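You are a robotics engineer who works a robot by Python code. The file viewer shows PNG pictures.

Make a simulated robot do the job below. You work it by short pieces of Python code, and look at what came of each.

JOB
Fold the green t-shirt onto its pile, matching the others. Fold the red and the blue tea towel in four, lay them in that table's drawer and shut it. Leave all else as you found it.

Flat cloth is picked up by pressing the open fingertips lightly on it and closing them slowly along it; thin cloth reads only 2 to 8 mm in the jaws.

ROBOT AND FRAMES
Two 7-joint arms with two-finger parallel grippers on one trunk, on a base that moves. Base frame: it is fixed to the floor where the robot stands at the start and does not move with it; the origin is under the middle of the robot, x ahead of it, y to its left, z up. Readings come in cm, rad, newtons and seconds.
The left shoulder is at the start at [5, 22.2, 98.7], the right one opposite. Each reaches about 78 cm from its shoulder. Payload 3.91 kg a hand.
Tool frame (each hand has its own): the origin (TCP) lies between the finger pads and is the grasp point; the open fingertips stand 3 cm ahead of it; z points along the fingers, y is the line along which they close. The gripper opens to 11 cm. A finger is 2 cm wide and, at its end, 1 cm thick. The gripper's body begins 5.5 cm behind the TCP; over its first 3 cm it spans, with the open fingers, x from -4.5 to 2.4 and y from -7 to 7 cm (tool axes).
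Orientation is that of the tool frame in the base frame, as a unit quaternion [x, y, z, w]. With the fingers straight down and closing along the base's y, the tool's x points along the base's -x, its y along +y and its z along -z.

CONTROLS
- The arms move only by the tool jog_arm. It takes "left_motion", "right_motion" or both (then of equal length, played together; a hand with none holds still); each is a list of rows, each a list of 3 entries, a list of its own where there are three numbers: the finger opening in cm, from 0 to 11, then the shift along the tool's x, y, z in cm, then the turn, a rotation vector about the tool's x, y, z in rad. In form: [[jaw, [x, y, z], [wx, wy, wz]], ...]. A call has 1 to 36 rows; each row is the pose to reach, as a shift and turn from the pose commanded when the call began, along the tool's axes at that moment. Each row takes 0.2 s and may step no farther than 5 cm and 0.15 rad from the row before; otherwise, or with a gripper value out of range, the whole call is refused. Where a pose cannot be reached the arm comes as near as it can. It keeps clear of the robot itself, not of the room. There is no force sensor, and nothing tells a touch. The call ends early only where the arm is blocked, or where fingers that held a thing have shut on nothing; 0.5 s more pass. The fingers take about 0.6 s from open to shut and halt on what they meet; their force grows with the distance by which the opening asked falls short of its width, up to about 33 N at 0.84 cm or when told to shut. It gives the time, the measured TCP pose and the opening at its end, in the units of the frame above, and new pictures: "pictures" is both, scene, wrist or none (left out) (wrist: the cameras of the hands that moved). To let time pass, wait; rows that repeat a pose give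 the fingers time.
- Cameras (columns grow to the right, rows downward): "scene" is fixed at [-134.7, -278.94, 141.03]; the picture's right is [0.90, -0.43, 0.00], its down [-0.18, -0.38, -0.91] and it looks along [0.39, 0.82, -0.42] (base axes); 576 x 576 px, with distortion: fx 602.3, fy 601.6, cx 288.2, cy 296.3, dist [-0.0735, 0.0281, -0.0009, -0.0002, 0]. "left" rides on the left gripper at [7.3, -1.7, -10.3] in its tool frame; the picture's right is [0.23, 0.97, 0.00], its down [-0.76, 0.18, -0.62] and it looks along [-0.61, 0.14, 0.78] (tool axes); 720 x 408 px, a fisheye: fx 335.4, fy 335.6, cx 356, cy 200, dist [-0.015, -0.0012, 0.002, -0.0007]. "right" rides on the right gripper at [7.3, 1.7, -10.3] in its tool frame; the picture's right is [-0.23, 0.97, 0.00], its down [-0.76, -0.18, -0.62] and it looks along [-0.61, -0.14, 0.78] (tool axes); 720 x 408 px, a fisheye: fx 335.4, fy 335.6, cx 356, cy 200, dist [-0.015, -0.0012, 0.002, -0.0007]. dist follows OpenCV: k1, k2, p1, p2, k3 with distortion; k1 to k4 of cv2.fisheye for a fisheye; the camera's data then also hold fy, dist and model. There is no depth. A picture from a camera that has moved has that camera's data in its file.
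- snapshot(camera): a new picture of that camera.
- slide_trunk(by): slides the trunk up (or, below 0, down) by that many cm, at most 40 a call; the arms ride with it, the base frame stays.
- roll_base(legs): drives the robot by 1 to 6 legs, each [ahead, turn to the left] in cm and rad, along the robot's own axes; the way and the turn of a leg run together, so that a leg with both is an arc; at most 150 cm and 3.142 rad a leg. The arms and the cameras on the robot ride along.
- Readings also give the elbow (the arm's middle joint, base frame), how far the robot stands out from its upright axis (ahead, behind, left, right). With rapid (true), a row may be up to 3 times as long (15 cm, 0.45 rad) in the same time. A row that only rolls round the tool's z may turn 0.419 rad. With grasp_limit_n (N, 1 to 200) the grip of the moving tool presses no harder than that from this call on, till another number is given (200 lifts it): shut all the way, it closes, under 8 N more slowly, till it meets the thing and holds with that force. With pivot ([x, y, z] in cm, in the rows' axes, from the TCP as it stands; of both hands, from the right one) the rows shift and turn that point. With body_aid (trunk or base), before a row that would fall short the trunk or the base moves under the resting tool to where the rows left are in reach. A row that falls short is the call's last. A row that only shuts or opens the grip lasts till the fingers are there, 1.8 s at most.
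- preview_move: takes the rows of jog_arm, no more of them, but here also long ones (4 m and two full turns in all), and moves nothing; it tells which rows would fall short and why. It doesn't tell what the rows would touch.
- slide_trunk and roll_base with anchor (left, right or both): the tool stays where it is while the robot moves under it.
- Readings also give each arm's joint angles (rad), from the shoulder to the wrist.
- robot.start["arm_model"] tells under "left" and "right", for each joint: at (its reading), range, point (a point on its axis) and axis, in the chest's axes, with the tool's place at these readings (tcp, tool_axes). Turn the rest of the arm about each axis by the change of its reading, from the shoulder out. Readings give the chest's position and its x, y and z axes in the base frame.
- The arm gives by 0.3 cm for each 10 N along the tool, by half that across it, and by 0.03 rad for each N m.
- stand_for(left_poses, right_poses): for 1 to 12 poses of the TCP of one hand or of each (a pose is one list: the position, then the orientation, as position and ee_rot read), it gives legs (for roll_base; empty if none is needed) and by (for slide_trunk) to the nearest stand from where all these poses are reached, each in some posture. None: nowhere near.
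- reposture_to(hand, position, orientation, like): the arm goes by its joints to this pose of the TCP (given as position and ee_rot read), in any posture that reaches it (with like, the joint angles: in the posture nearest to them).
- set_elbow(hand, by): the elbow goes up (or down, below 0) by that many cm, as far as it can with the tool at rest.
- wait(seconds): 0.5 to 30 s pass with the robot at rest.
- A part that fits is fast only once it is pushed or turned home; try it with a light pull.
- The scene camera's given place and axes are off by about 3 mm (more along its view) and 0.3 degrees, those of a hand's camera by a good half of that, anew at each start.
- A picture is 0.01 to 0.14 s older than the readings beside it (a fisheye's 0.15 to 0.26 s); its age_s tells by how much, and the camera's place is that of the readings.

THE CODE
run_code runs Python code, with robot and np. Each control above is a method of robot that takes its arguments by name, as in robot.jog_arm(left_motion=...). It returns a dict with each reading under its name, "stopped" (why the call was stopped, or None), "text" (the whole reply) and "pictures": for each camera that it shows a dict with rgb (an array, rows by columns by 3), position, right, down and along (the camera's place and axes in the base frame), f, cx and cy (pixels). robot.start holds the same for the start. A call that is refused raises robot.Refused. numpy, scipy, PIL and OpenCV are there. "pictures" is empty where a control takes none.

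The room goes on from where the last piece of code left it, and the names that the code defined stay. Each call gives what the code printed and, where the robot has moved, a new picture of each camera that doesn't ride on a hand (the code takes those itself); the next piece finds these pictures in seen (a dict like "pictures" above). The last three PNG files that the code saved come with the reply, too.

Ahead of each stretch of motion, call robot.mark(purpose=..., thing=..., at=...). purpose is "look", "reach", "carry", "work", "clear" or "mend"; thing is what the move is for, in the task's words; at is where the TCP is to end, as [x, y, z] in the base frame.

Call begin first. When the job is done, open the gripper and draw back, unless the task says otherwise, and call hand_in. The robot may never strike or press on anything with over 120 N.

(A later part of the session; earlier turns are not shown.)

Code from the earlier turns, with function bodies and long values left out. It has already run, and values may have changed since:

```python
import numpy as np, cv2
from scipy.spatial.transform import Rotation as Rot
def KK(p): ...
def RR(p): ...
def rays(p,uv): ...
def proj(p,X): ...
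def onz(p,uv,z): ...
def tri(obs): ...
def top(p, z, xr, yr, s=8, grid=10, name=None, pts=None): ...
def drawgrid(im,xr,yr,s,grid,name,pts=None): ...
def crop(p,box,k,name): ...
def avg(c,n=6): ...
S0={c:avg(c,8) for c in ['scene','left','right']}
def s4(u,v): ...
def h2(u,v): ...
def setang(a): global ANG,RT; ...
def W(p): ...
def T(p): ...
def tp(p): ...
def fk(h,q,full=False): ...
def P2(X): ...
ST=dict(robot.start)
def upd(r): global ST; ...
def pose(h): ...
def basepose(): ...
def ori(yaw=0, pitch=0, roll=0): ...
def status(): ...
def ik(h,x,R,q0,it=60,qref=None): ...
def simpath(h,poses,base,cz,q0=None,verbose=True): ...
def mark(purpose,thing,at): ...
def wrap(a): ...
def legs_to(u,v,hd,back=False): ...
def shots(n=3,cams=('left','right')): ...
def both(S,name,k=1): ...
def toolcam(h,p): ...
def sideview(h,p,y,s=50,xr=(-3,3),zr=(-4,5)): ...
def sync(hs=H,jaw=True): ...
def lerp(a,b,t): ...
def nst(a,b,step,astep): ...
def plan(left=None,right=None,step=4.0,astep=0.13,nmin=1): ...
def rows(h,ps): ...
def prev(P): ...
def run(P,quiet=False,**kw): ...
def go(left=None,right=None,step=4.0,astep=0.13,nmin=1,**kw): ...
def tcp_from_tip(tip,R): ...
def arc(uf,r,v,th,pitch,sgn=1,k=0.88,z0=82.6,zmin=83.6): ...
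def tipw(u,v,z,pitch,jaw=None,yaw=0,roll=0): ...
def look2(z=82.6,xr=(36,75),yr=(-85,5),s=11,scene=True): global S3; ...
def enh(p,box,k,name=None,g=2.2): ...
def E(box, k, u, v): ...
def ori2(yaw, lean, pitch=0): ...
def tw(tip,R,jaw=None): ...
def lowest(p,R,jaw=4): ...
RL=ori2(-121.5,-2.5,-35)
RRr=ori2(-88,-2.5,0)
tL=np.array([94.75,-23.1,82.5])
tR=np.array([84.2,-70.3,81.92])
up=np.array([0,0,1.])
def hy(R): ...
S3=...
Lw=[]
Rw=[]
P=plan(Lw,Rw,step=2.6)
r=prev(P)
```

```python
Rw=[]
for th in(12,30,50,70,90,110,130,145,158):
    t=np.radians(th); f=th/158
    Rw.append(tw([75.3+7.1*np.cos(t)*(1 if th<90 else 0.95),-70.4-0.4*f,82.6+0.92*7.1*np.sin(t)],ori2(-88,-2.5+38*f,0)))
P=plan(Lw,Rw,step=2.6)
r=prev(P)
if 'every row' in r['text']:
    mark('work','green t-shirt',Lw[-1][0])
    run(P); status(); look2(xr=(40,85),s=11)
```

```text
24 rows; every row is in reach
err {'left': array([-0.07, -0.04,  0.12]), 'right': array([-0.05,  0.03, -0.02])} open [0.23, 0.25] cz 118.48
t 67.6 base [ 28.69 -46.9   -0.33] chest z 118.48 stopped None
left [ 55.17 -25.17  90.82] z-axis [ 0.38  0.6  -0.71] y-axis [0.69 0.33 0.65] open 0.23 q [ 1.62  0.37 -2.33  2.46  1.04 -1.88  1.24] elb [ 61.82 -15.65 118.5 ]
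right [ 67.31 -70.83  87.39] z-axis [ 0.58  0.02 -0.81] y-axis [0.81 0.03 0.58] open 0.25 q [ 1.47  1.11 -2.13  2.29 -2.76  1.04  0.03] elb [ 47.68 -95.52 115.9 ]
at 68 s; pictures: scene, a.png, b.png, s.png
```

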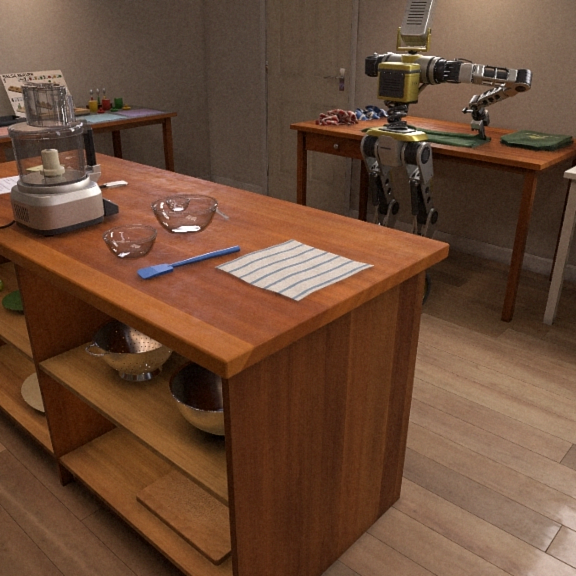

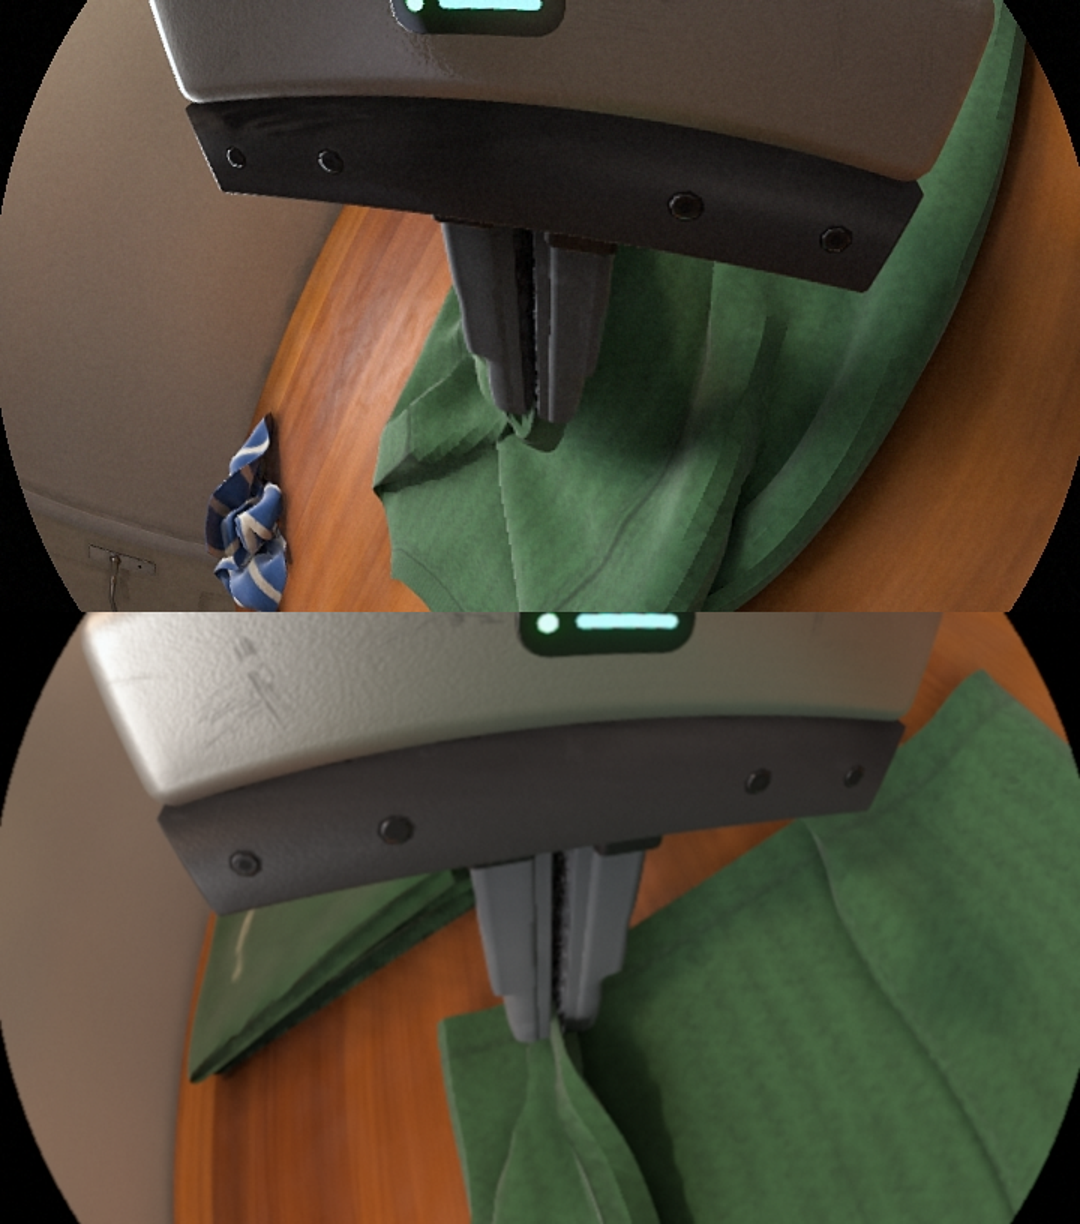

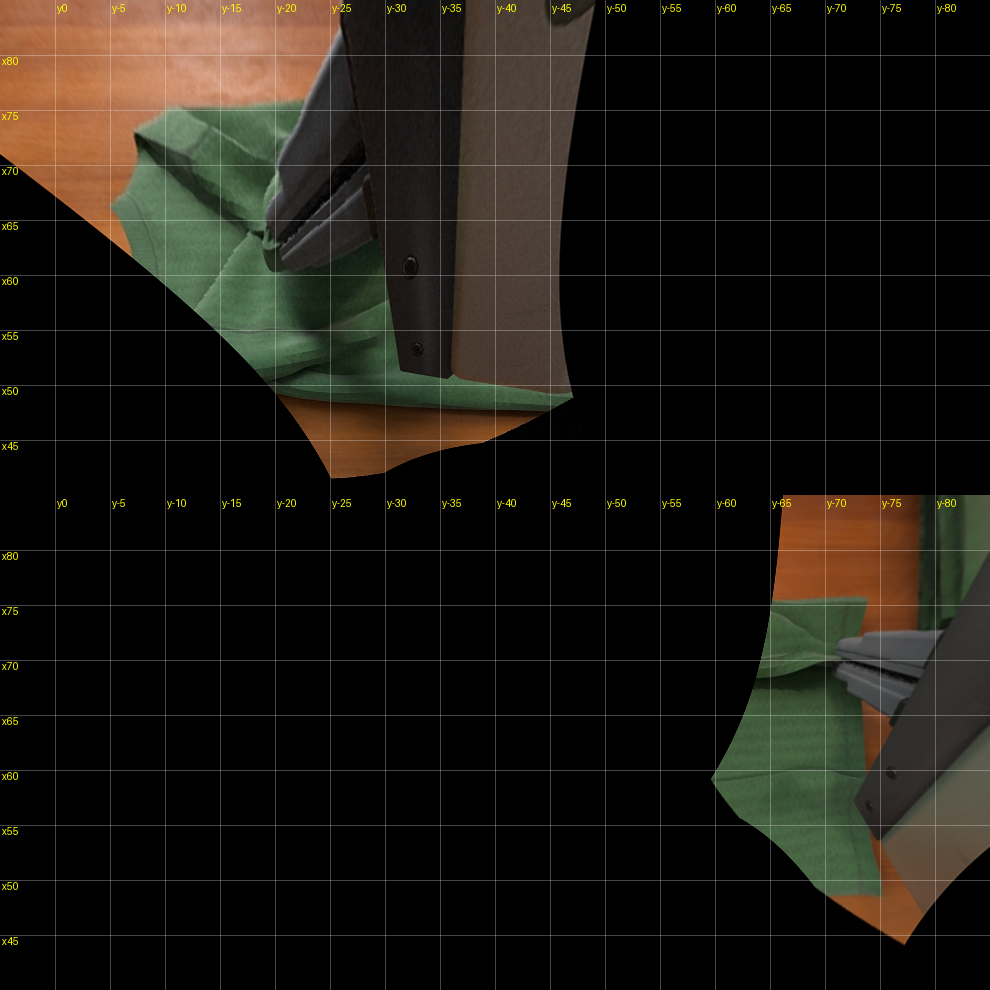

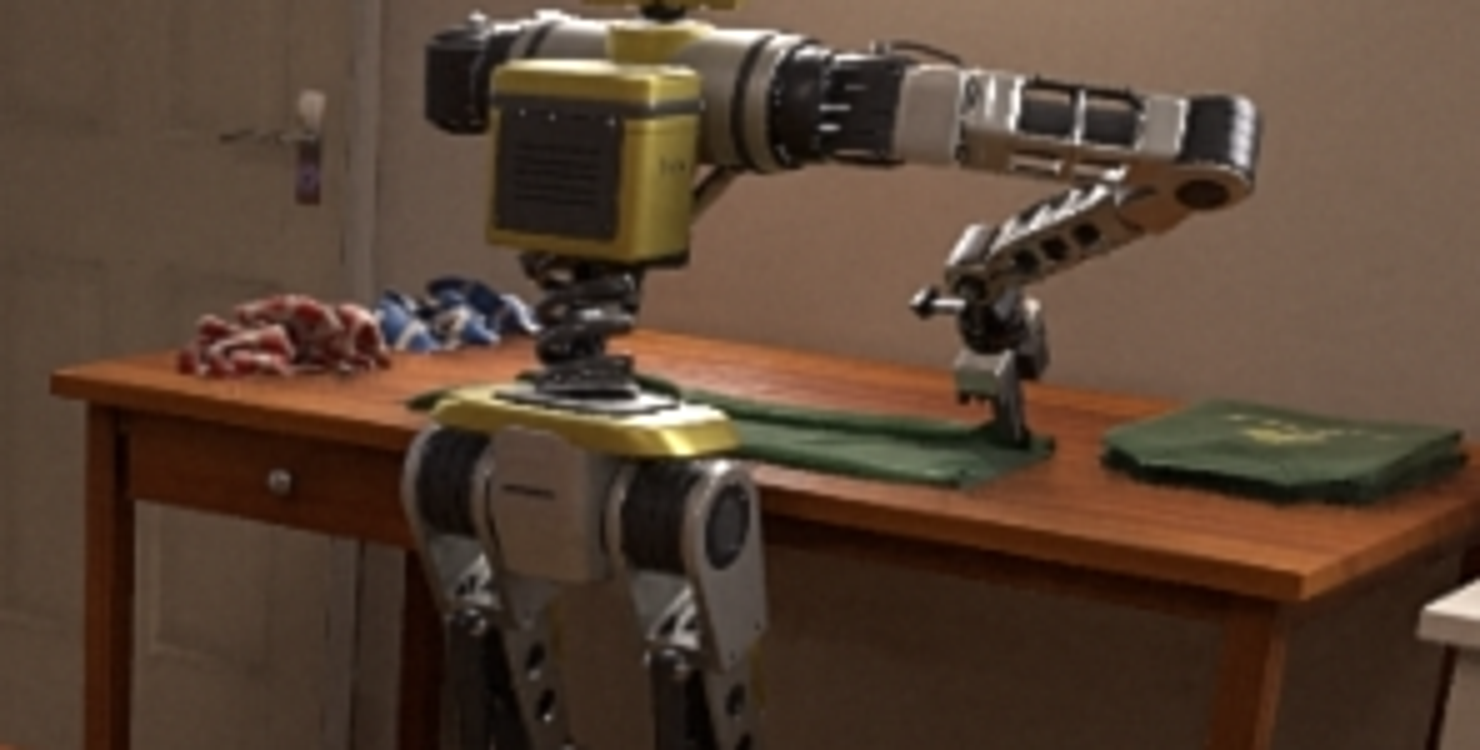

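```python
Lw=[tw([55.5,-23.5,86],ori2(-64.5,36,-20)),tw([55.5,-23.5,86],ori2(-64.5,36,-20),2.6),tw([51.5,-25,87],ori2(-60,15,-15),3),tw([53,-27,94],ori2(-40,0,-20),4),([60,-28,108],ori(0,-35),4)]
Rw=[tw([68.8,-70.8,84],ori2(-88,35,0)),tw([68.8,-70.8,84],ori2(-88,35,0),2.6),tw([63.5,-70.8,84.6],ori2(-88,22,0),3),tw([61,-70,92],ori2(-60,5,-8),4),([61,-67,106],ori(0,-35),4)]
P=plan(Lw,Rw,step=[1.5,2,1.8,3.5,4],nmin=[1,3,1,1,1],astep=0.145)
r=prev(P)
if 'every row' in r['text']:
    mark('clear','green t-shirt',Lw[-1][0])
    run(P); status(); look2(z=82.8,xr=(36,85),s=11); print(ST['stands out'])
```

```text
22 rows; left hand would fall short: row 7, 8, 9 (row 7: joint 4 at its end (1 is at the shoulder); short by 0.7 cm and 0.07 rad; another posture of the arm reaches the last pose; with body_aid the robot looks for a place from which the rows are in reach)
at 68 s; pictures: scene
```

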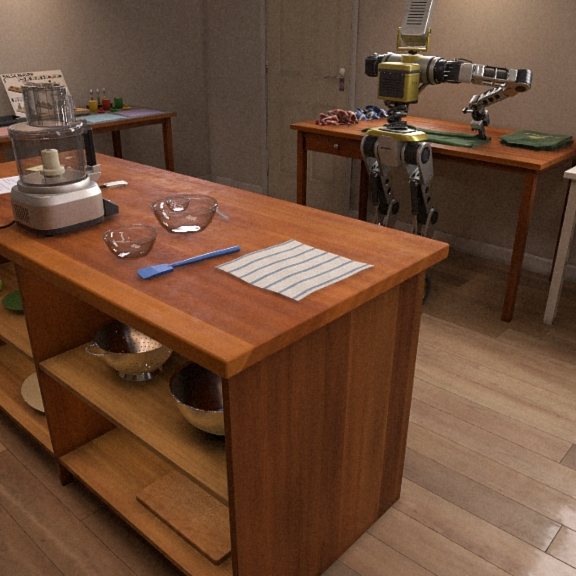

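```python
Lw=[tw([55.5,-23.5,86.3],ori2(-64.5,36,-20)),tw([55.5,-23.5,86.3],ori2(-64.5,36,-20),2.6)]
Rw=[tw([68.8,-70.8,84.2],ori2(-88,35,0)),tw([68.8,-70.8,84.2],ori2(-88,35,0),2.6)]
mark('work','green t-shirt',Lw[-1][0])
ok=go(Lw,Rw,step=1.5,nmin=[1,3])
if ok:
    mark('clear','green t-shirt',[58,-28,108])
    upd(robot.roll_base(legs=[[-8,0]])); sync(jaw=False); print(basepose(),ST['stopped'])
    Lw=[tw([49,-25,94],ori2(-50,10,-20),4),([58,-28,108],ori(0,-35),4)]
    Rw=[tw([60,-70,92],ori2(-65,10,-8),4),([59,-67,106],ori(0,-35),4)]
    P=plan(Lw,Rw,astep=0.145)
    r=prev(P)
    if 'every row' in r['text']:
        run(P); status(); look2(z=82.8,xr=(36,85),s=11); print(ST['stands out'])
```

```text
err {'left': array([-0.05,  0.02,  0.14]), 'right': array([-0.05, -0.01,  0.  ])} open [2.65, 2.62] cz 118.48
[ 20.21 -47.09  -0.38] None
14 rows; every row is in reach
err {'left': array([-0.04, -0.01,  0.  ]), 'right': array([-0.02,  0.01, -0.02])} open [4.05, 4.03] cz 118.41
t 80.0 base [ 20.16 -47.09  -0.38] chest z 118.41 stopped None
left [ 57.96 -28.01 108.  ] z-axis [-0.57  0.   -0.82] y-axis [ 0.  1. -0.] open 4.05 q [ 1.93  0.69 -1.91  1.59  2.31 -1.86  0.89] elb [ 48.43  -7.72 126.3 ]
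right [ 58.98 -66.99 105.98] z-axis [-0.57  0.   -0.82] y-axis [0. 1. 0.] open 4.03 q [ 1.85  0.67 -1.89  1.54 -0.89  1.86 -2.29] elb [ 48.79 -86.56 124.7 ]
[56.0, 29.0, 47.0, 46.0]
at 80 s; pictures: scene, a.png, b.png, s.png
```

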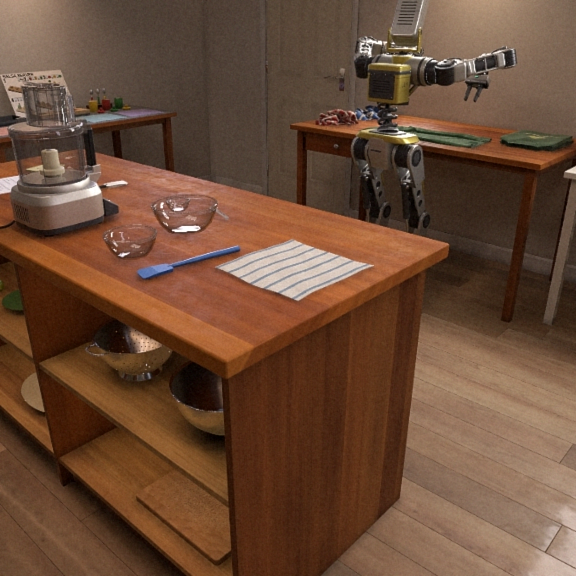

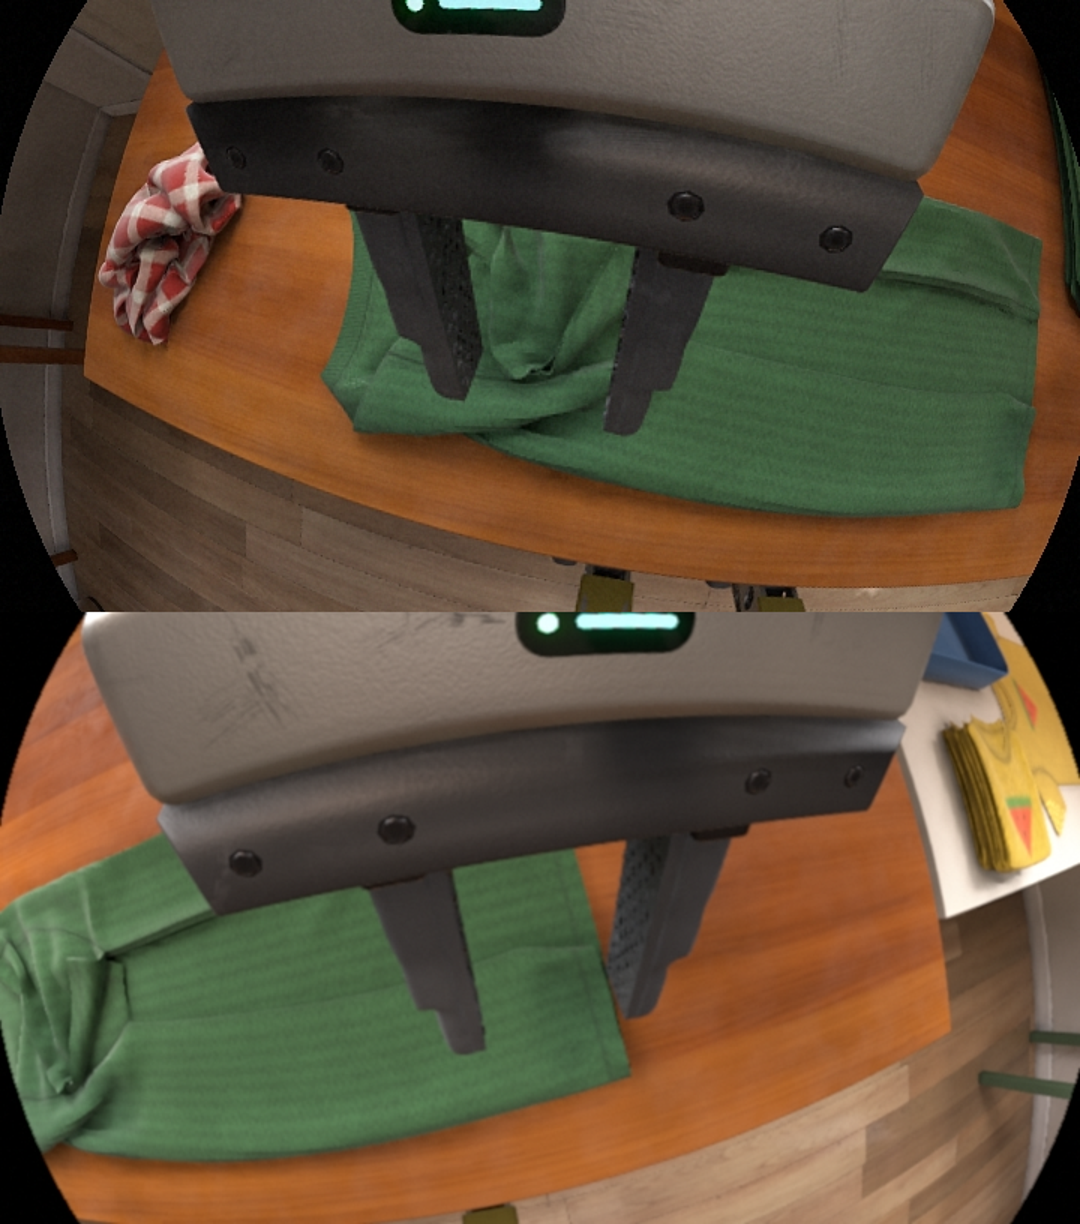

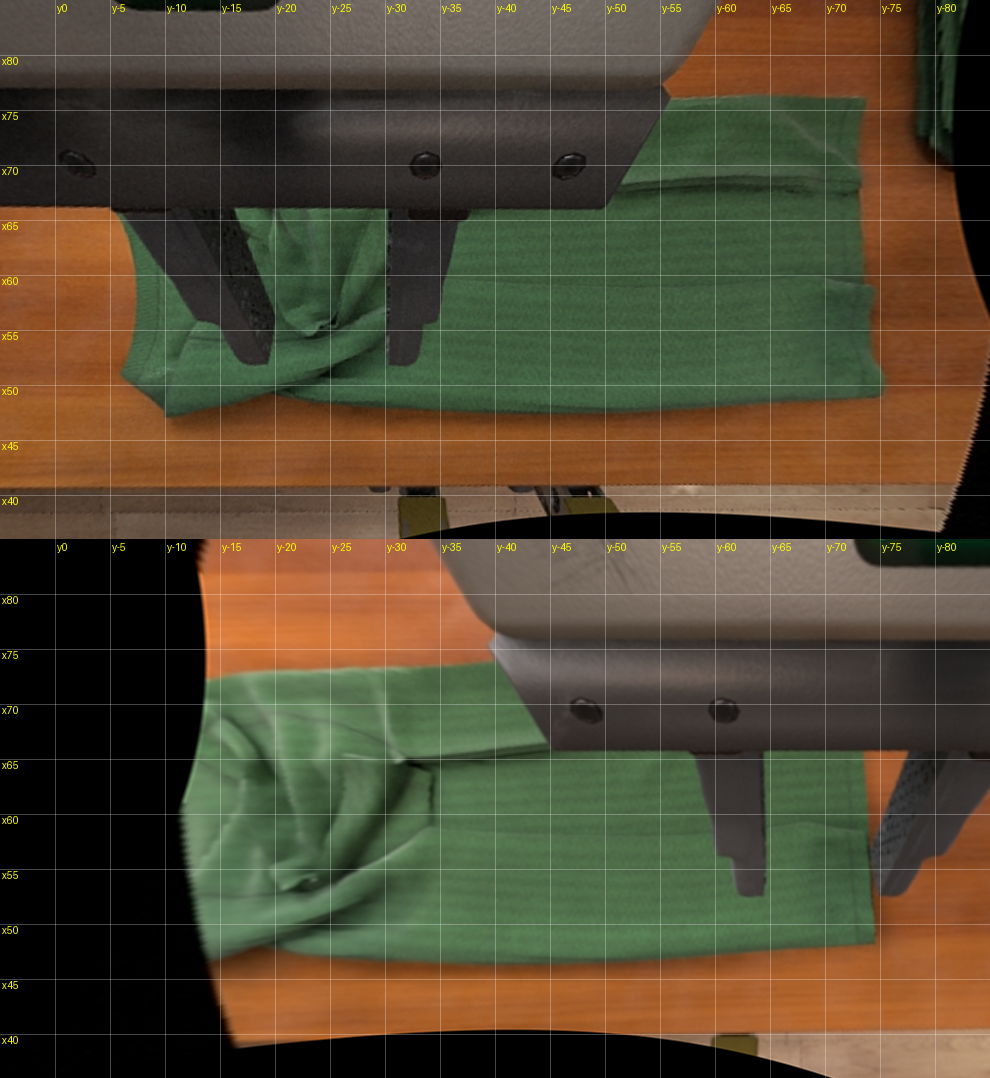

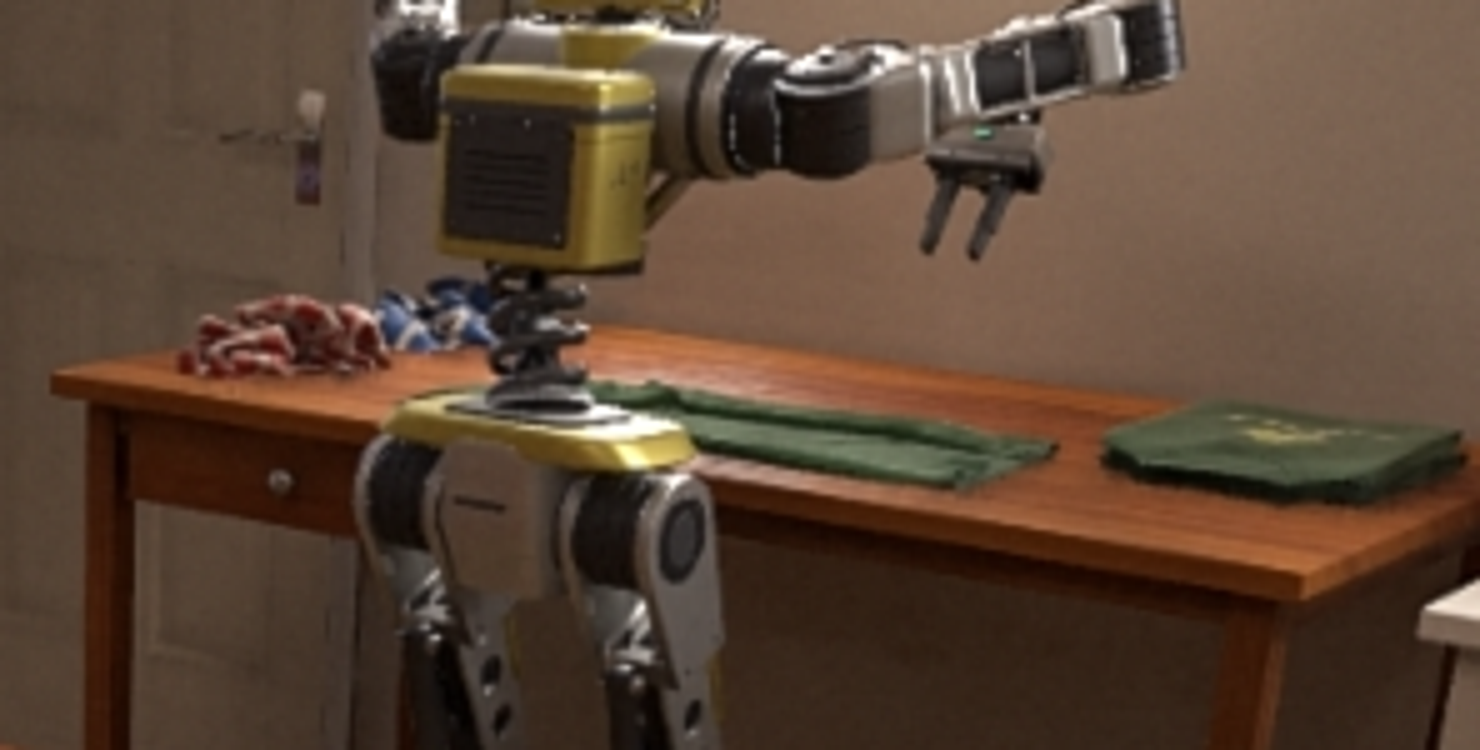

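```python
RL=ori2(2,4.5,20); RRr=ori2(2,4.5,20)
tL=np.array([52.3,-73.25,82.02+0.34]); tR=np.array([73.8,-72.35,82.02+0.34])
P=plan([tw([54,-50,98],ori2(1,2,-5),4.5),tw(tL+up*5,RL,4.5)],[tw([72,-71,97],ori2(1,2,-5),4.5),tw(tR+up*5,RRr,4.5)],step=4.5)
r=prev(P)
if 'every row' in r['text']:
    mark('reach','green t-shirt',tL+up*3)
    run(P); status(); look2(z=82.6,xr=(40,90),yr=(-100,-50),s=11)
```

```text
12 rows; left hand would fall short: row 11, 12 (row 11: joint 2 at its end (1 is at the shoulder); short by 3.8 cm and 0.07 rad; no clear posture reaches the last pose from here; it does with the tool turned by [-0.454, -0.192, -0.175] rad about the base axes; with body_aid the robot looks for a place from which the rows are in reach)
at 80 s; pictures: scene
```

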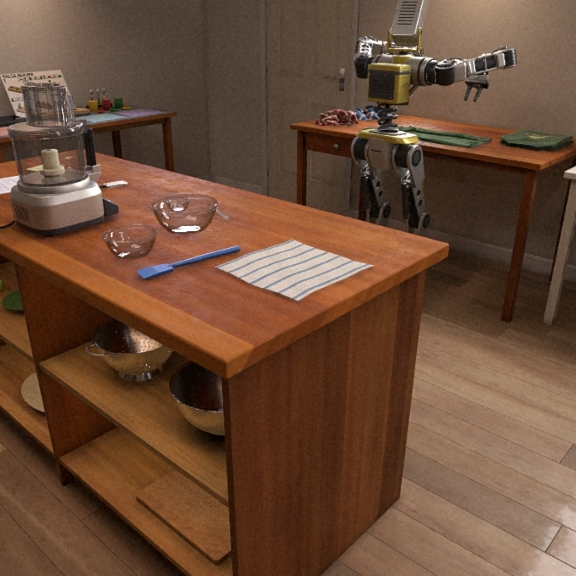

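```python
def chk(h,wps,base,cz,q0=None,verbose=False):
    q,w=simpath(h,[(a[0],a[1]) for a in wps],base,cz,q0,verbose); return q,round(w,1)
for base in [(20,-47,45),(20,-47,55),(18,-47,60)]:
  for pt in(20,30):
    RL=ori2(0,0,pt)
    print(base,pt,chk('left',[tw([49.5,-7,82.5],RL)],base,118),chk('right',[tw([69.5,-6,82.5],RL)],base,118))
print()
for base in [(12,-75,10),(14,-72,15),(10,-72,20),(15,-78,0)]:
    RL=ori2(0,0,20); RL2=ori2(0,30,20)
    print(base,chk('left',[tw([51.5,-74,82.5],RL)],base,118),chk('right',[tw([71.5,-73,82.5],RL)],base,118))
    print('   lean',chk('left',[tw([51.5,-72,85],RL2)],base,118),chk('right',[tw([71.5,-71,85],RL2)],base,118))
    print('   apex',chk('left',[tw([50.5,-42,113],ori2(0,15,20))],base,118),chk('right',[tw([70.5,-41,113],ori2(0,15,20))],base,118))
```

```text
(20, -47, 45) 20 (array([ 1.48,  0.54, -1.94,  1.65,  1.28, -0.84,  0.46]), np.float64(0.0)) (array([ 1.31, -0.31, -1.8 ,  0.12, -1.8 ,  1.2 , -1.81]), np.float64(1.1))
(20, -47, 45) 30 (array([ 1.43,  0.64, -1.95,  1.75,  1.05, -0.68,  0.59]), np.float64(0.0)) (array([ 1.28, -0.35, -1.82,  0.15, -2.02,  1.18, -1.65]), np.float64(0.3))
(20, -47, 55) 20 (array([ 1.45,  0.29, -1.91,  1.45,  1.39, -0.85,  0.29]), np.float64(0.0)) (array([ 1.48,  0.12, -2.1 ,  0.76, -1.61,  1.16, -1.44]), np.float64(0.0))
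(20, -47, 55) 30 (array([ 1.42,  0.4 , -1.92,  1.57,  1.2 , -0.67,  0.41]), np.float64(0.0)) (array([ 1.48,  0.08, -2.15,  0.83, -1.79,  1.19, -1.25]), np.float64(0.0))
(18, -47, 60) 20 (array([ 1.42,  0.1 , -1.87,  1.25,  1.47, -0.88,  0.16]), np.float64(0.0)) (array([ 1.5 ,  0.29, -2.1 ,  0.87, -1.63,  1.15, -1.41]), np.float64(0.0))
(18, -47, 60) 30 (array([ 1.4 ,  0.21, -1.89,  1.39,  1.32, -0.68,  0.26]), np.float64(0.0)) (array([ 1.5 ,  0.25, -2.14,  0.95, -1.82,  1.18, -1.21]), np.float64(0.0))

(12, -75, 10) (array([ 1.61, -0.02, -2.11,  1.75,  1.11, -1.07,  1.8 ]), np.float64(0.0)) (array([ 1.52,  0.21, -2.05,  1.16, -1.78,  0.98, -1.85]), np.float64(0.0))
   lean (array([ 1.64, -0.32, -2.16,  1.49,  1.36, -1.5 ,  1.6 ]), np.float64(0.0)) (array([ 1.46,  0.49, -1.92,  1.36, -1.72,  0.54, -1.89]), np.float64(0.0))
   apex (array([ 2.26,  0.97, -1.85,  2.05,  1.61, -1.62,  0.79]), np.float64(0.0)) (array([ 1.85, -0.38, -1.82,  0.05, -1.23,  1.32, -2.18]), np.float64(27.4))
(14, -72, 15) (array([ 1.6 , -0.2 , -2.1 ,  1.67,  1.15, -1.08,  1.8 ]), np.float64(0.0)) (array([ 1.56,  0.46, -2.07,  1.46, -1.92,  0.99, -1.69]), np.float64(0.0))
   lean (array([ 1.35, -0.38, -1.92,  1.38,  1.05, -1.78,  1.48]), np.float64(0.0)) (array([ 1.47,  0.74, -1.94,  1.6 , -1.91,  0.54, -1.73]), np.float64(0.0))
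   apex (array([ 2.25,  0.81, -1.82,  2.06,  1.66, -1.58,  0.88]), np.float64(0.0)) (array([ 1.87, -0.38, -1.75,  0.05, -1.33,  1.37, -2.19]), np.float64(17.4))
(10, -72, 20) (array([ 1.55, -0.29, -2.07,  1.43,  1.23, -1.04,  1.56]), np.float64(0.0)) (array([ 1.55,  0.55, -2.06,  1.37, -1.87,  0.97, -1.79]), np.float64(0.0))
   lean (array([ 1.19, -0.38, -1.77,  1.13,  0.78, -1.8 ,  1.19]), np.float64(6.8)) (array([ 1.47,  0.82, -1.93,  1.51, -1.76,  0.52, -1.89]), np.float64(0.0))
   apex (array([ 2.17,  0.61, -1.81,  1.83,  1.64, -1.51,  0.78]), np.float64(0.0)) (array([ 1.84, -0.38, -1.8 ,  0.05, -1.3 ,  1.36, -2.23]), np.float64(7.0))
(15, -78, 0) (array([ 1.6 ,  0.26, -2.15,  2.06,  0.94, -1.19,  2.02]), np.float64(0.0)) (array([ 1.48, -0.12, -2.03,  0.95, -1.74,  1.  , -1.92]), np.float64(0.0))
   lean (array([ 1.71, -0.1 , -2.22,  1.83,  1.36, -1.5 ,  1.87]), np.float64(0.0)) (array([ 1.45,  0.18, -1.93,  1.22, -1.68,  0.56, -1.89]), np.float64(0.0))
   apex (array([ 2.39,  1.39, -1.84,  2.26,  1.59, -1.85,  0.74]), np.float64(0.0)) (array([ 1.92, -0.35, -1.8 ,  0.25, -1.23,  1.28, -2.01]), np.float64(42.8))
at 80 s; pictures: none, as the robot has not moved
```

```python
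scN=avg('scene',4)
def chestcam(p,b,cz):
    Rb=Rot.from_euler('z',b[2]).as_matrix(); q=dict(p); q['position']=Rb.T@(p['position']-np.array([b[0],b[1],cz]))
    for k in('right','down','along'): q[k]=Rb.T@p[k]
    return q
c0=chestcam(S0['scene'],(0,-0.2,0),98.72); c1=chestcam(scN,ST['robot x, y, heading'],ST['chest position'][2])
print('hip motor face centre',tri([(c0,(283.3,182.5)),(c1,(415.6,156.6))]))
print('plate front right corner',tri([(c0,(294,166)),(c1,(418.2,139.5))]))
def arcs(th,lean_end=25):
    t=np.radians(th); f=th/180
    v=-41+31*np.cos(t); z=83+0.92*31*np.sin(t)
    R=ori2(2,lean_end*f,22)
    return tw([49.5+2.3*f,v-0.4,z],R),tw([69.5+2.3*f,v+0.4,z],R)
for bv in(-47,-50):
  print('pivot',bv)
  for th in(0,30,50,70,90,110,130,150,175):
    a,b=arcs(th); okh=[]
    for hd in range(-40,75,5):
        ql,wl=chk('left',[a],(18.5,bv,hd),118); qr,wr=chk('right',[b],(18.5,bv,hd),118)
        if wl<0.2 and wr<0.2 and min(ql[3],qr[3])>0.4 and max(ql[3],qr[3])<2.45 and min(ql[1],qr[1])>-0.33: okh.append(hd)
    print(th,okh)
```

```text
hip motor face centre (array([-16.13, -21.31, -31.35]), [1.75, 1.75])
plate front right corner (array([ -8.58, -17.42, -25.11]), [1.95, 1.95])
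pivot -47
0 [45, 50, 55, 60, 65, 70]
30 [30, 35, 40, 45, 50, 55, 60, 65, 70]
50 [15, 20, 25, 30, 35, 40, 45, 50, 55, 60, 65, 70]
70 [0, 5, 10, 15, 20, 25, 30, 35, 40, 45, 50, 55, 60, 65]
90 [-15, -10, -5, 0, 5, 10, 15, 20, 25, 30, 35, 40, 45]
110 [-30, -25, -20, -15, -10, -5, 0, 5, 10, 15]
130 [-40, -35, -30, -25, -20, -15, -10]
150 [-40, -35, -30]
175 []
pivot -50
0 [50, 55, 60, 65, 70]
30 [35, 40, 45, 50, 55, 60, 65, 70]
50 [20, 25, 30, 35, 40, 45, 50, 55, 60, 65, 70]
70 [5, 10, 15, 20, 25, 30, 35, 40, 45, 50, 55, 60, 65, 70]
90 [-10, -5, 0, 5, 10, 15, 20, 25, 30, 35, 40, 45, 50]
110 [-25, -20, -15, -10, -5, 0, 5, 10, 15, 20]
130 [-35, -30, -25, -20, -15, -10, -5]
150 [-40, -35, -30, -25]
175 []
at 80 s; pictures: none, as the robot has not moved
```

```python
def okb(a,b,base,cz=118):
    ql,wl=chk('left',[a],base,cz); qr,wr=chk('right',[b],base,cz)
    return wl<0.2 and wr<0.2 and min(ql[3],qr[3])>0.35 and max(ql[3],qr[3])<2.47 and min(ql[1],qr[1])>-0.36
for bu,bv in((20,-50),(22,-52),(22,-55),(24,-55)):
    print('pivot',bu,bv)
    R=ori2(2,0,25)
    print(' start',[hd for hd in range(40,80,5) if okb(tw([49.5,-7.5,82.5],R),tw([69.5,-6.3,82.5],R),(bu,bv,hd))])
    for th in(70,85,100):
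        a,b=arcs(th,0); print(' ',th,[hd for hd in range(-25,75,5) if okb(a,b,(bu,bv,hd))])
    for pt in(5,20):
        R=ori2(2,0,pt)
        print(' end',pt,[hd for hd in range(-35,15,5) if okb(tw([51.8,-73,82.5],R),tw([71.8,-72.2,82.5],R),(bu,bv,hd))])
```

```text
pivot 20 -50
 start [55, 60, 65, 70, 75]
  70 [10, 15, 20, 25, 30, 35, 40, 45, 50, 55, 60, 65, 70]
  85 [-5, 0, 5, 10, 15, 20, 25, 30, 35, 40, 45, 50, 55, 60]
  100 [-15, -10, -5, 0, 5, 10, 15, 20, 25, 30, 35, 40, 45, 50, 55]
 end 5 [-30, -25, -20, -15]
 end 20 [-35, -30, -25, -20]
pivot 22 -52
 start [60, 65, 70, 75]
  70 [15, 20, 25, 30, 35, 40, 45, 50, 55, 60, 65, 70]
  85 [5, 10, 15, 20, 25, 30, 35, 40, 45, 50, 55, 60, 65]
  100 [-10, -5, 0, 5, 10, 15, 20, 25, 30, 35, 40, 45, 50, 55]
 end 5 [-30, -25, -20, -15]
 end 20 [-35, -30, -25, -20, -15]
pivot 22 -55
 start [65, 70, 75]
  70 [15, 20, 25, 30, 35, 40, 45, 50, 55, 60, 65, 70]
  85 [10, 15, 20, 25, 30, 35, 40, 45, 50, 55, 60, 65]
  100 [-5, 0, 5, 10, 15, 20, 25, 30, 35, 40, 45, 50, 55, 60]
 end 5 [-30, -25, -20, -15, -10]
 end 20 [-35, -30, -25, -20, -15, -10]
pivot 24 -55
 start [65, 70, 75]
  70 [20, 25, 30, 35, 40, 45, 50, 55, 60, 65, 70]
  85 [10, 15, 20, 25, 30, 35, 40, 45, 50, 55, 60, 65]
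  100 [0, 5, 10, 15, 20, 25, 30, 35, 40, 45, 50, 55, 60]
 end 5 [-35, -30, -25, -20, -15, -10]
 end 20 [-35, -30, -25, -20, -15]
at 80 s; pictures: none, as the robot has not moved
```

```python
def emul(w,base,cz=None):
    b=basepose(); dz=0 if cz is None else ST['chest position'][2]-cz
    Rd=Rot.from_euler('z',b[2]-base[2],degrees=True).as_matrix()
    return [(Rd@(np.asarray(p)-[base[0],base[1],0])+[b[0],b[1],dz],Rd@R,j if j is not None else 0) for p,R,j in w]
def prevw(Lw=None,Rw=None):
    d={}
    if Lw: d['left_motion']=rows('left',Lw)
    if Rw: d['right_motion']=rows('right',Rw)
    r=robot.preview_move(**d); print(r['text'][:700]); return r
def arcs(th):
    t=np.radians(th); f=th/180
    v=-41+31*np.cos(t); z=83+0.92*31*np.sin(t)
    R=ori2(2,0,25-20*f)
    return tw([49.5+2.3*f,v-0.4,z],R),tw([69.5+2.3*f,v+0.4,z],R)
for base in((18,-50.4,-15),(18,-51.5,-15),(17,-52,-12)):
    A=[arcs(t) for t in(100,120,140,160,175)]
    R=ori2(2,4,5)
    Lw=[a[0] for a in A]+[tw([51.8,-73,82.5],R,5)]; Rw=[a[1] for a in A]+[tw([71.8,-72.2,82.5],R,5)]
    prevw(emul(Lw,base),emul(Rw,base))
```

```text
right hand would fall short: row 1 (row 1: joint 2 at its end (1 is at the shoulder); short by 0.7 cm and 0.017 rad; another posture of the arm reaches the last pose; with body_aid the robot looks for a place from which the rows are in reach)
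right hand would fall short: row 1 (row 1: joint 2 at its end (1 is at the shoulder); short by 1.8 cm and 0.035 rad; another posture of the arm reaches the last pose; with body_aid the robot looks for a place from which the rows are in reach)
right hand would fall short: row 1 (row 1: joint 2 at its end (1 is at the shoulder); short by 1.0 cm and 0.017 rad; another posture of the arm reaches the last pose; with body_aid the robot looks for a place from which the rows are in reach)
at 80 s; pictures: scene
```

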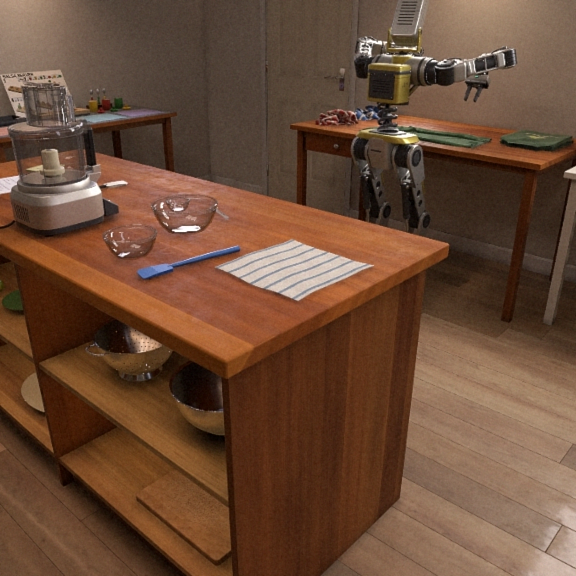

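```python
mark('reach','green t-shirt',[49.5,-7.5,85])
upd(robot.roll_base(legs=[[0,float(np.radians(58.4))],[-3.8,0]])); sync(jaw=False); print(basepose(),ST['stopped'])
R=ori2(2,-3,25)
P=plan([tw([49.8,-8,89],R,4.5)],[tw([69.8,-6.8,89],R,4.5)],step=4.5,astep=0.145)
r=prev(P)
```

```text
[ 18.03 -50.08  57.03] None
10 rows; every row is in reach
at 84 s; pictures: scene
```

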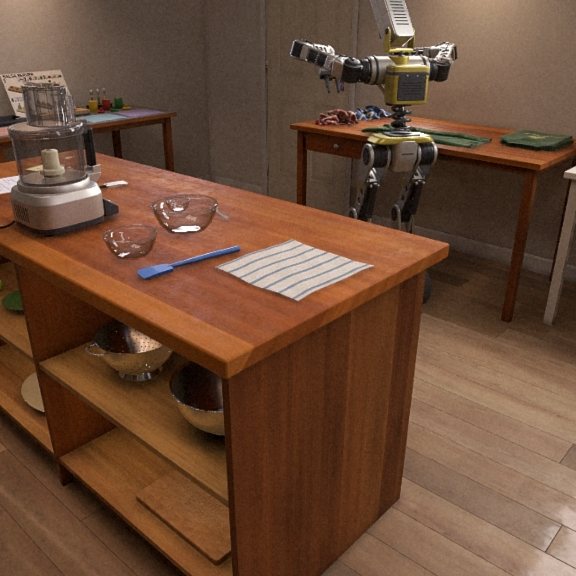

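```python
HIST=[]
Sx=shots(2); HIST.append((dict(ST),Sx))
run(P); status(); look2(z=82.6,xr=(38,84),yr=(-32,14),s=14); HIST.append((dict(ST),S3))
both(Sx,'s.png',1.5)
```

```text
err {'left': array([-0.01, -0.02,  0.03]), 'right': array([ 0.03, -0.02, -0.  ])} open [4.35, 4.32] cz 118.44
t 86.5 base [ 18.02 -50.1   57.03] chest z 118.44 stopped None
left [48.56 -7.93 91.65] z-axis [ 0.42 -0.03 -0.9 ] y-axis [-0.04  1.   -0.05] open 4.35 q [ 1.52  0.28 -1.82  1.39  1.55 -0.87  0.17] elb [ 12.68  -6.23 116.5 ]
right [68.6  -6.72 91.62] z-axis [ 0.42 -0.03 -0.9 ] y-axis [-0.03  1.   -0.05] open 4.32 q [ 1.56  0.07 -2.14  0.63 -1.56  1.27 -1.57] elb [ 56.18 -33.44 117.2 ]
at 87 s; pictures: scene, a.png, b.png, s.png
```

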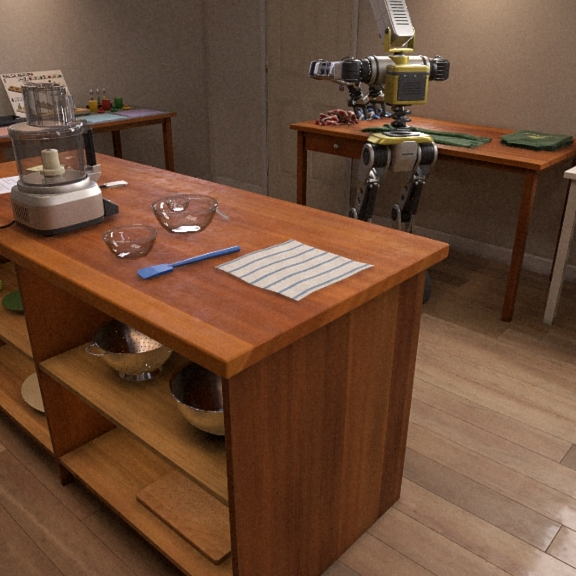

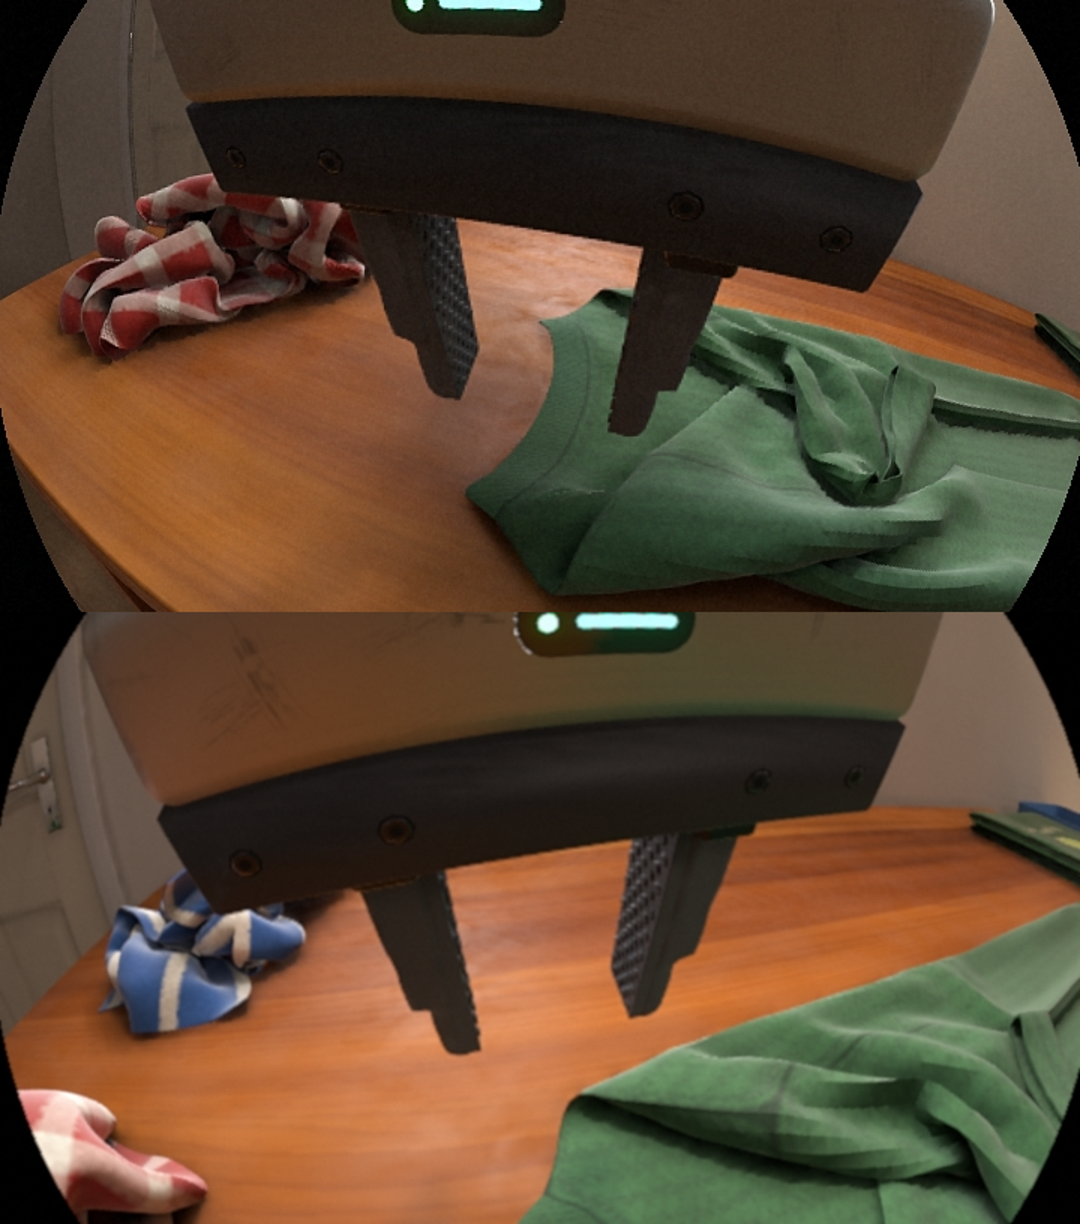

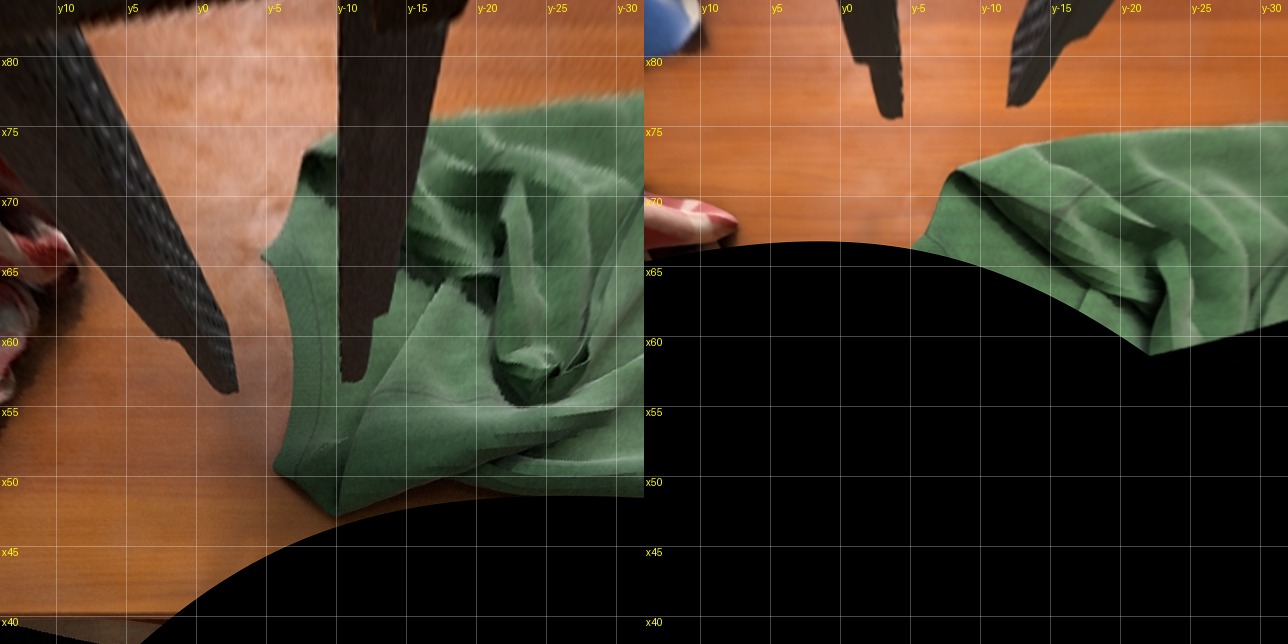

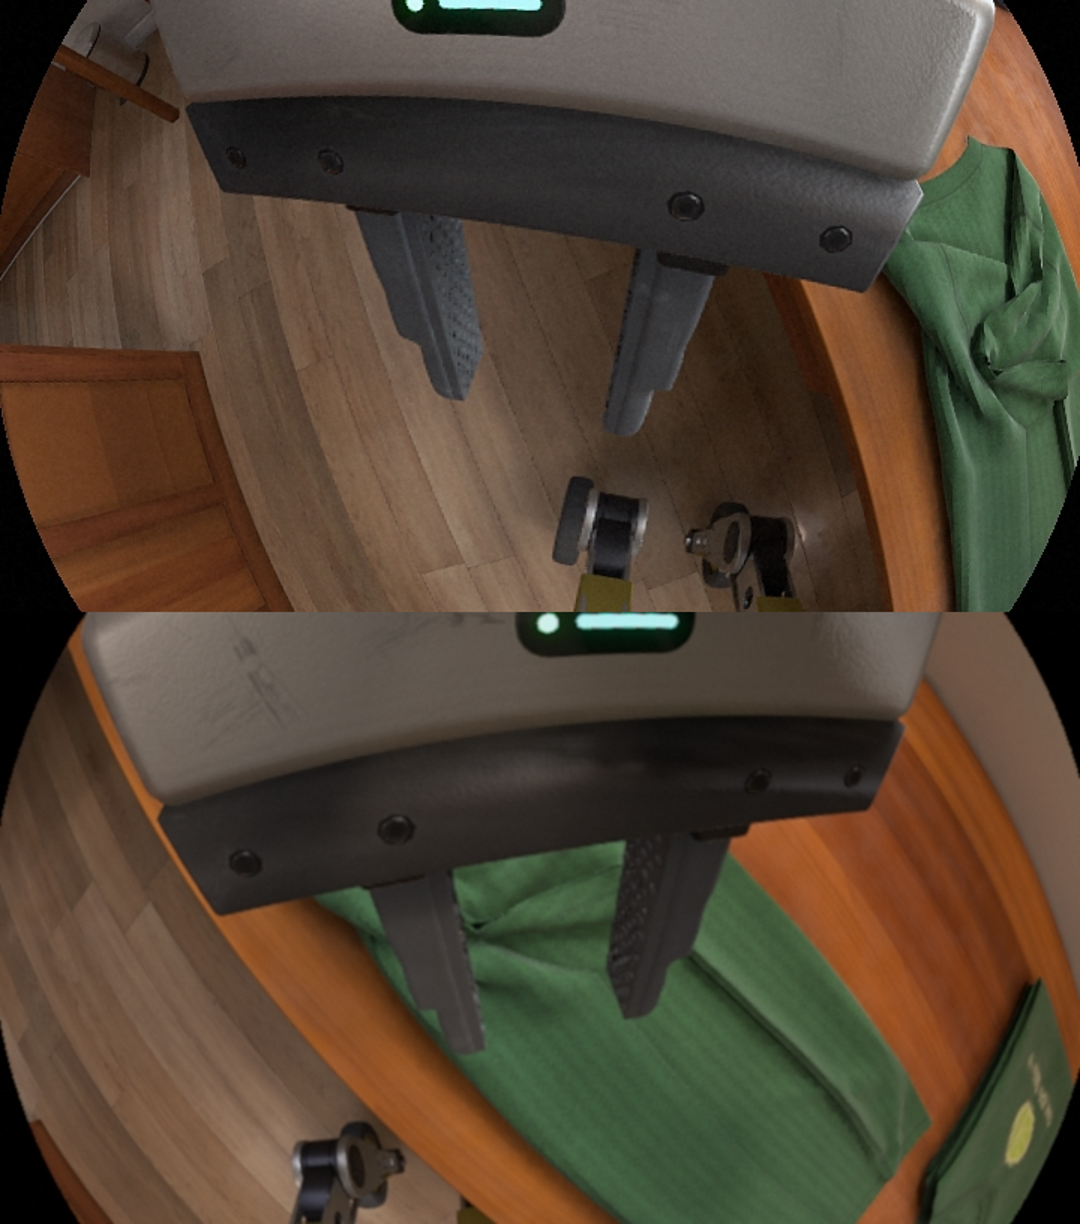

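```python
R=ori2(2,-3.3,25)
tL=np.array([50.2,-9.15,82.44]); tR=np.array([70.3,-9.0,82.44])
P=plan([tw(tL+up*1.5,R,5.8),tw(tL,R,5.8)],[tw(tR+up*1.5,R,6),tw(tR,R,6)],step=[2,0.75])
r=prev(P)
if 'every row' in r['text']:
    run(P)
    tL2=tL-hy(R)*2.6+up*0.12; tR2=tR-hy(R)*2.7+up*0.12
    mark('work','green t-shirt',tL2+up*3)
    go([tw(tL2,R,0),(None,None,0)],[tw(tR2,R,0),(None,None,0)],nmin=[10,1])
    S3=shots(2); both(S3,'a.png',1.5)
st,Sx=HIST[0]
def RP(u,v,k=1.5,row=0): return (719-((u+0.5)/k-0.5),407-((v-row*408*k+0.5)/k-0.5))
b=st['robot x, y, heading']
def inrobot(X): 
    X=W(X)-[b[0],b[1],0]; return X@Rot.from_euler('z',b[2]).as_matrix()
print(inrobot(onz(Sx['left'],[RP(578,478),RP(562,562),RP(730,503),RP(718,586)],6)))
```

```text
5 rows; every row is in reach
err {'left': array([-0.04, -0.04,  0.25]), 'right': array([-0.02, -0.05,  0.27])} open [5.84, 6.0] cz 118.5
err {'left': array([0.01, 0.02, 0.26]), 'right': array([-0.07,  0.06,  0.27])} open [0.74, 0.74] cz 118.51
[[  6.48  18.49   6.  ]
 [-15.76  17.78   6.  ]
 [  6.63 -18.49   6.  ]
 [-15.63 -21.76   6.  ]]
at 91 s; pictures: scene, a.png
```

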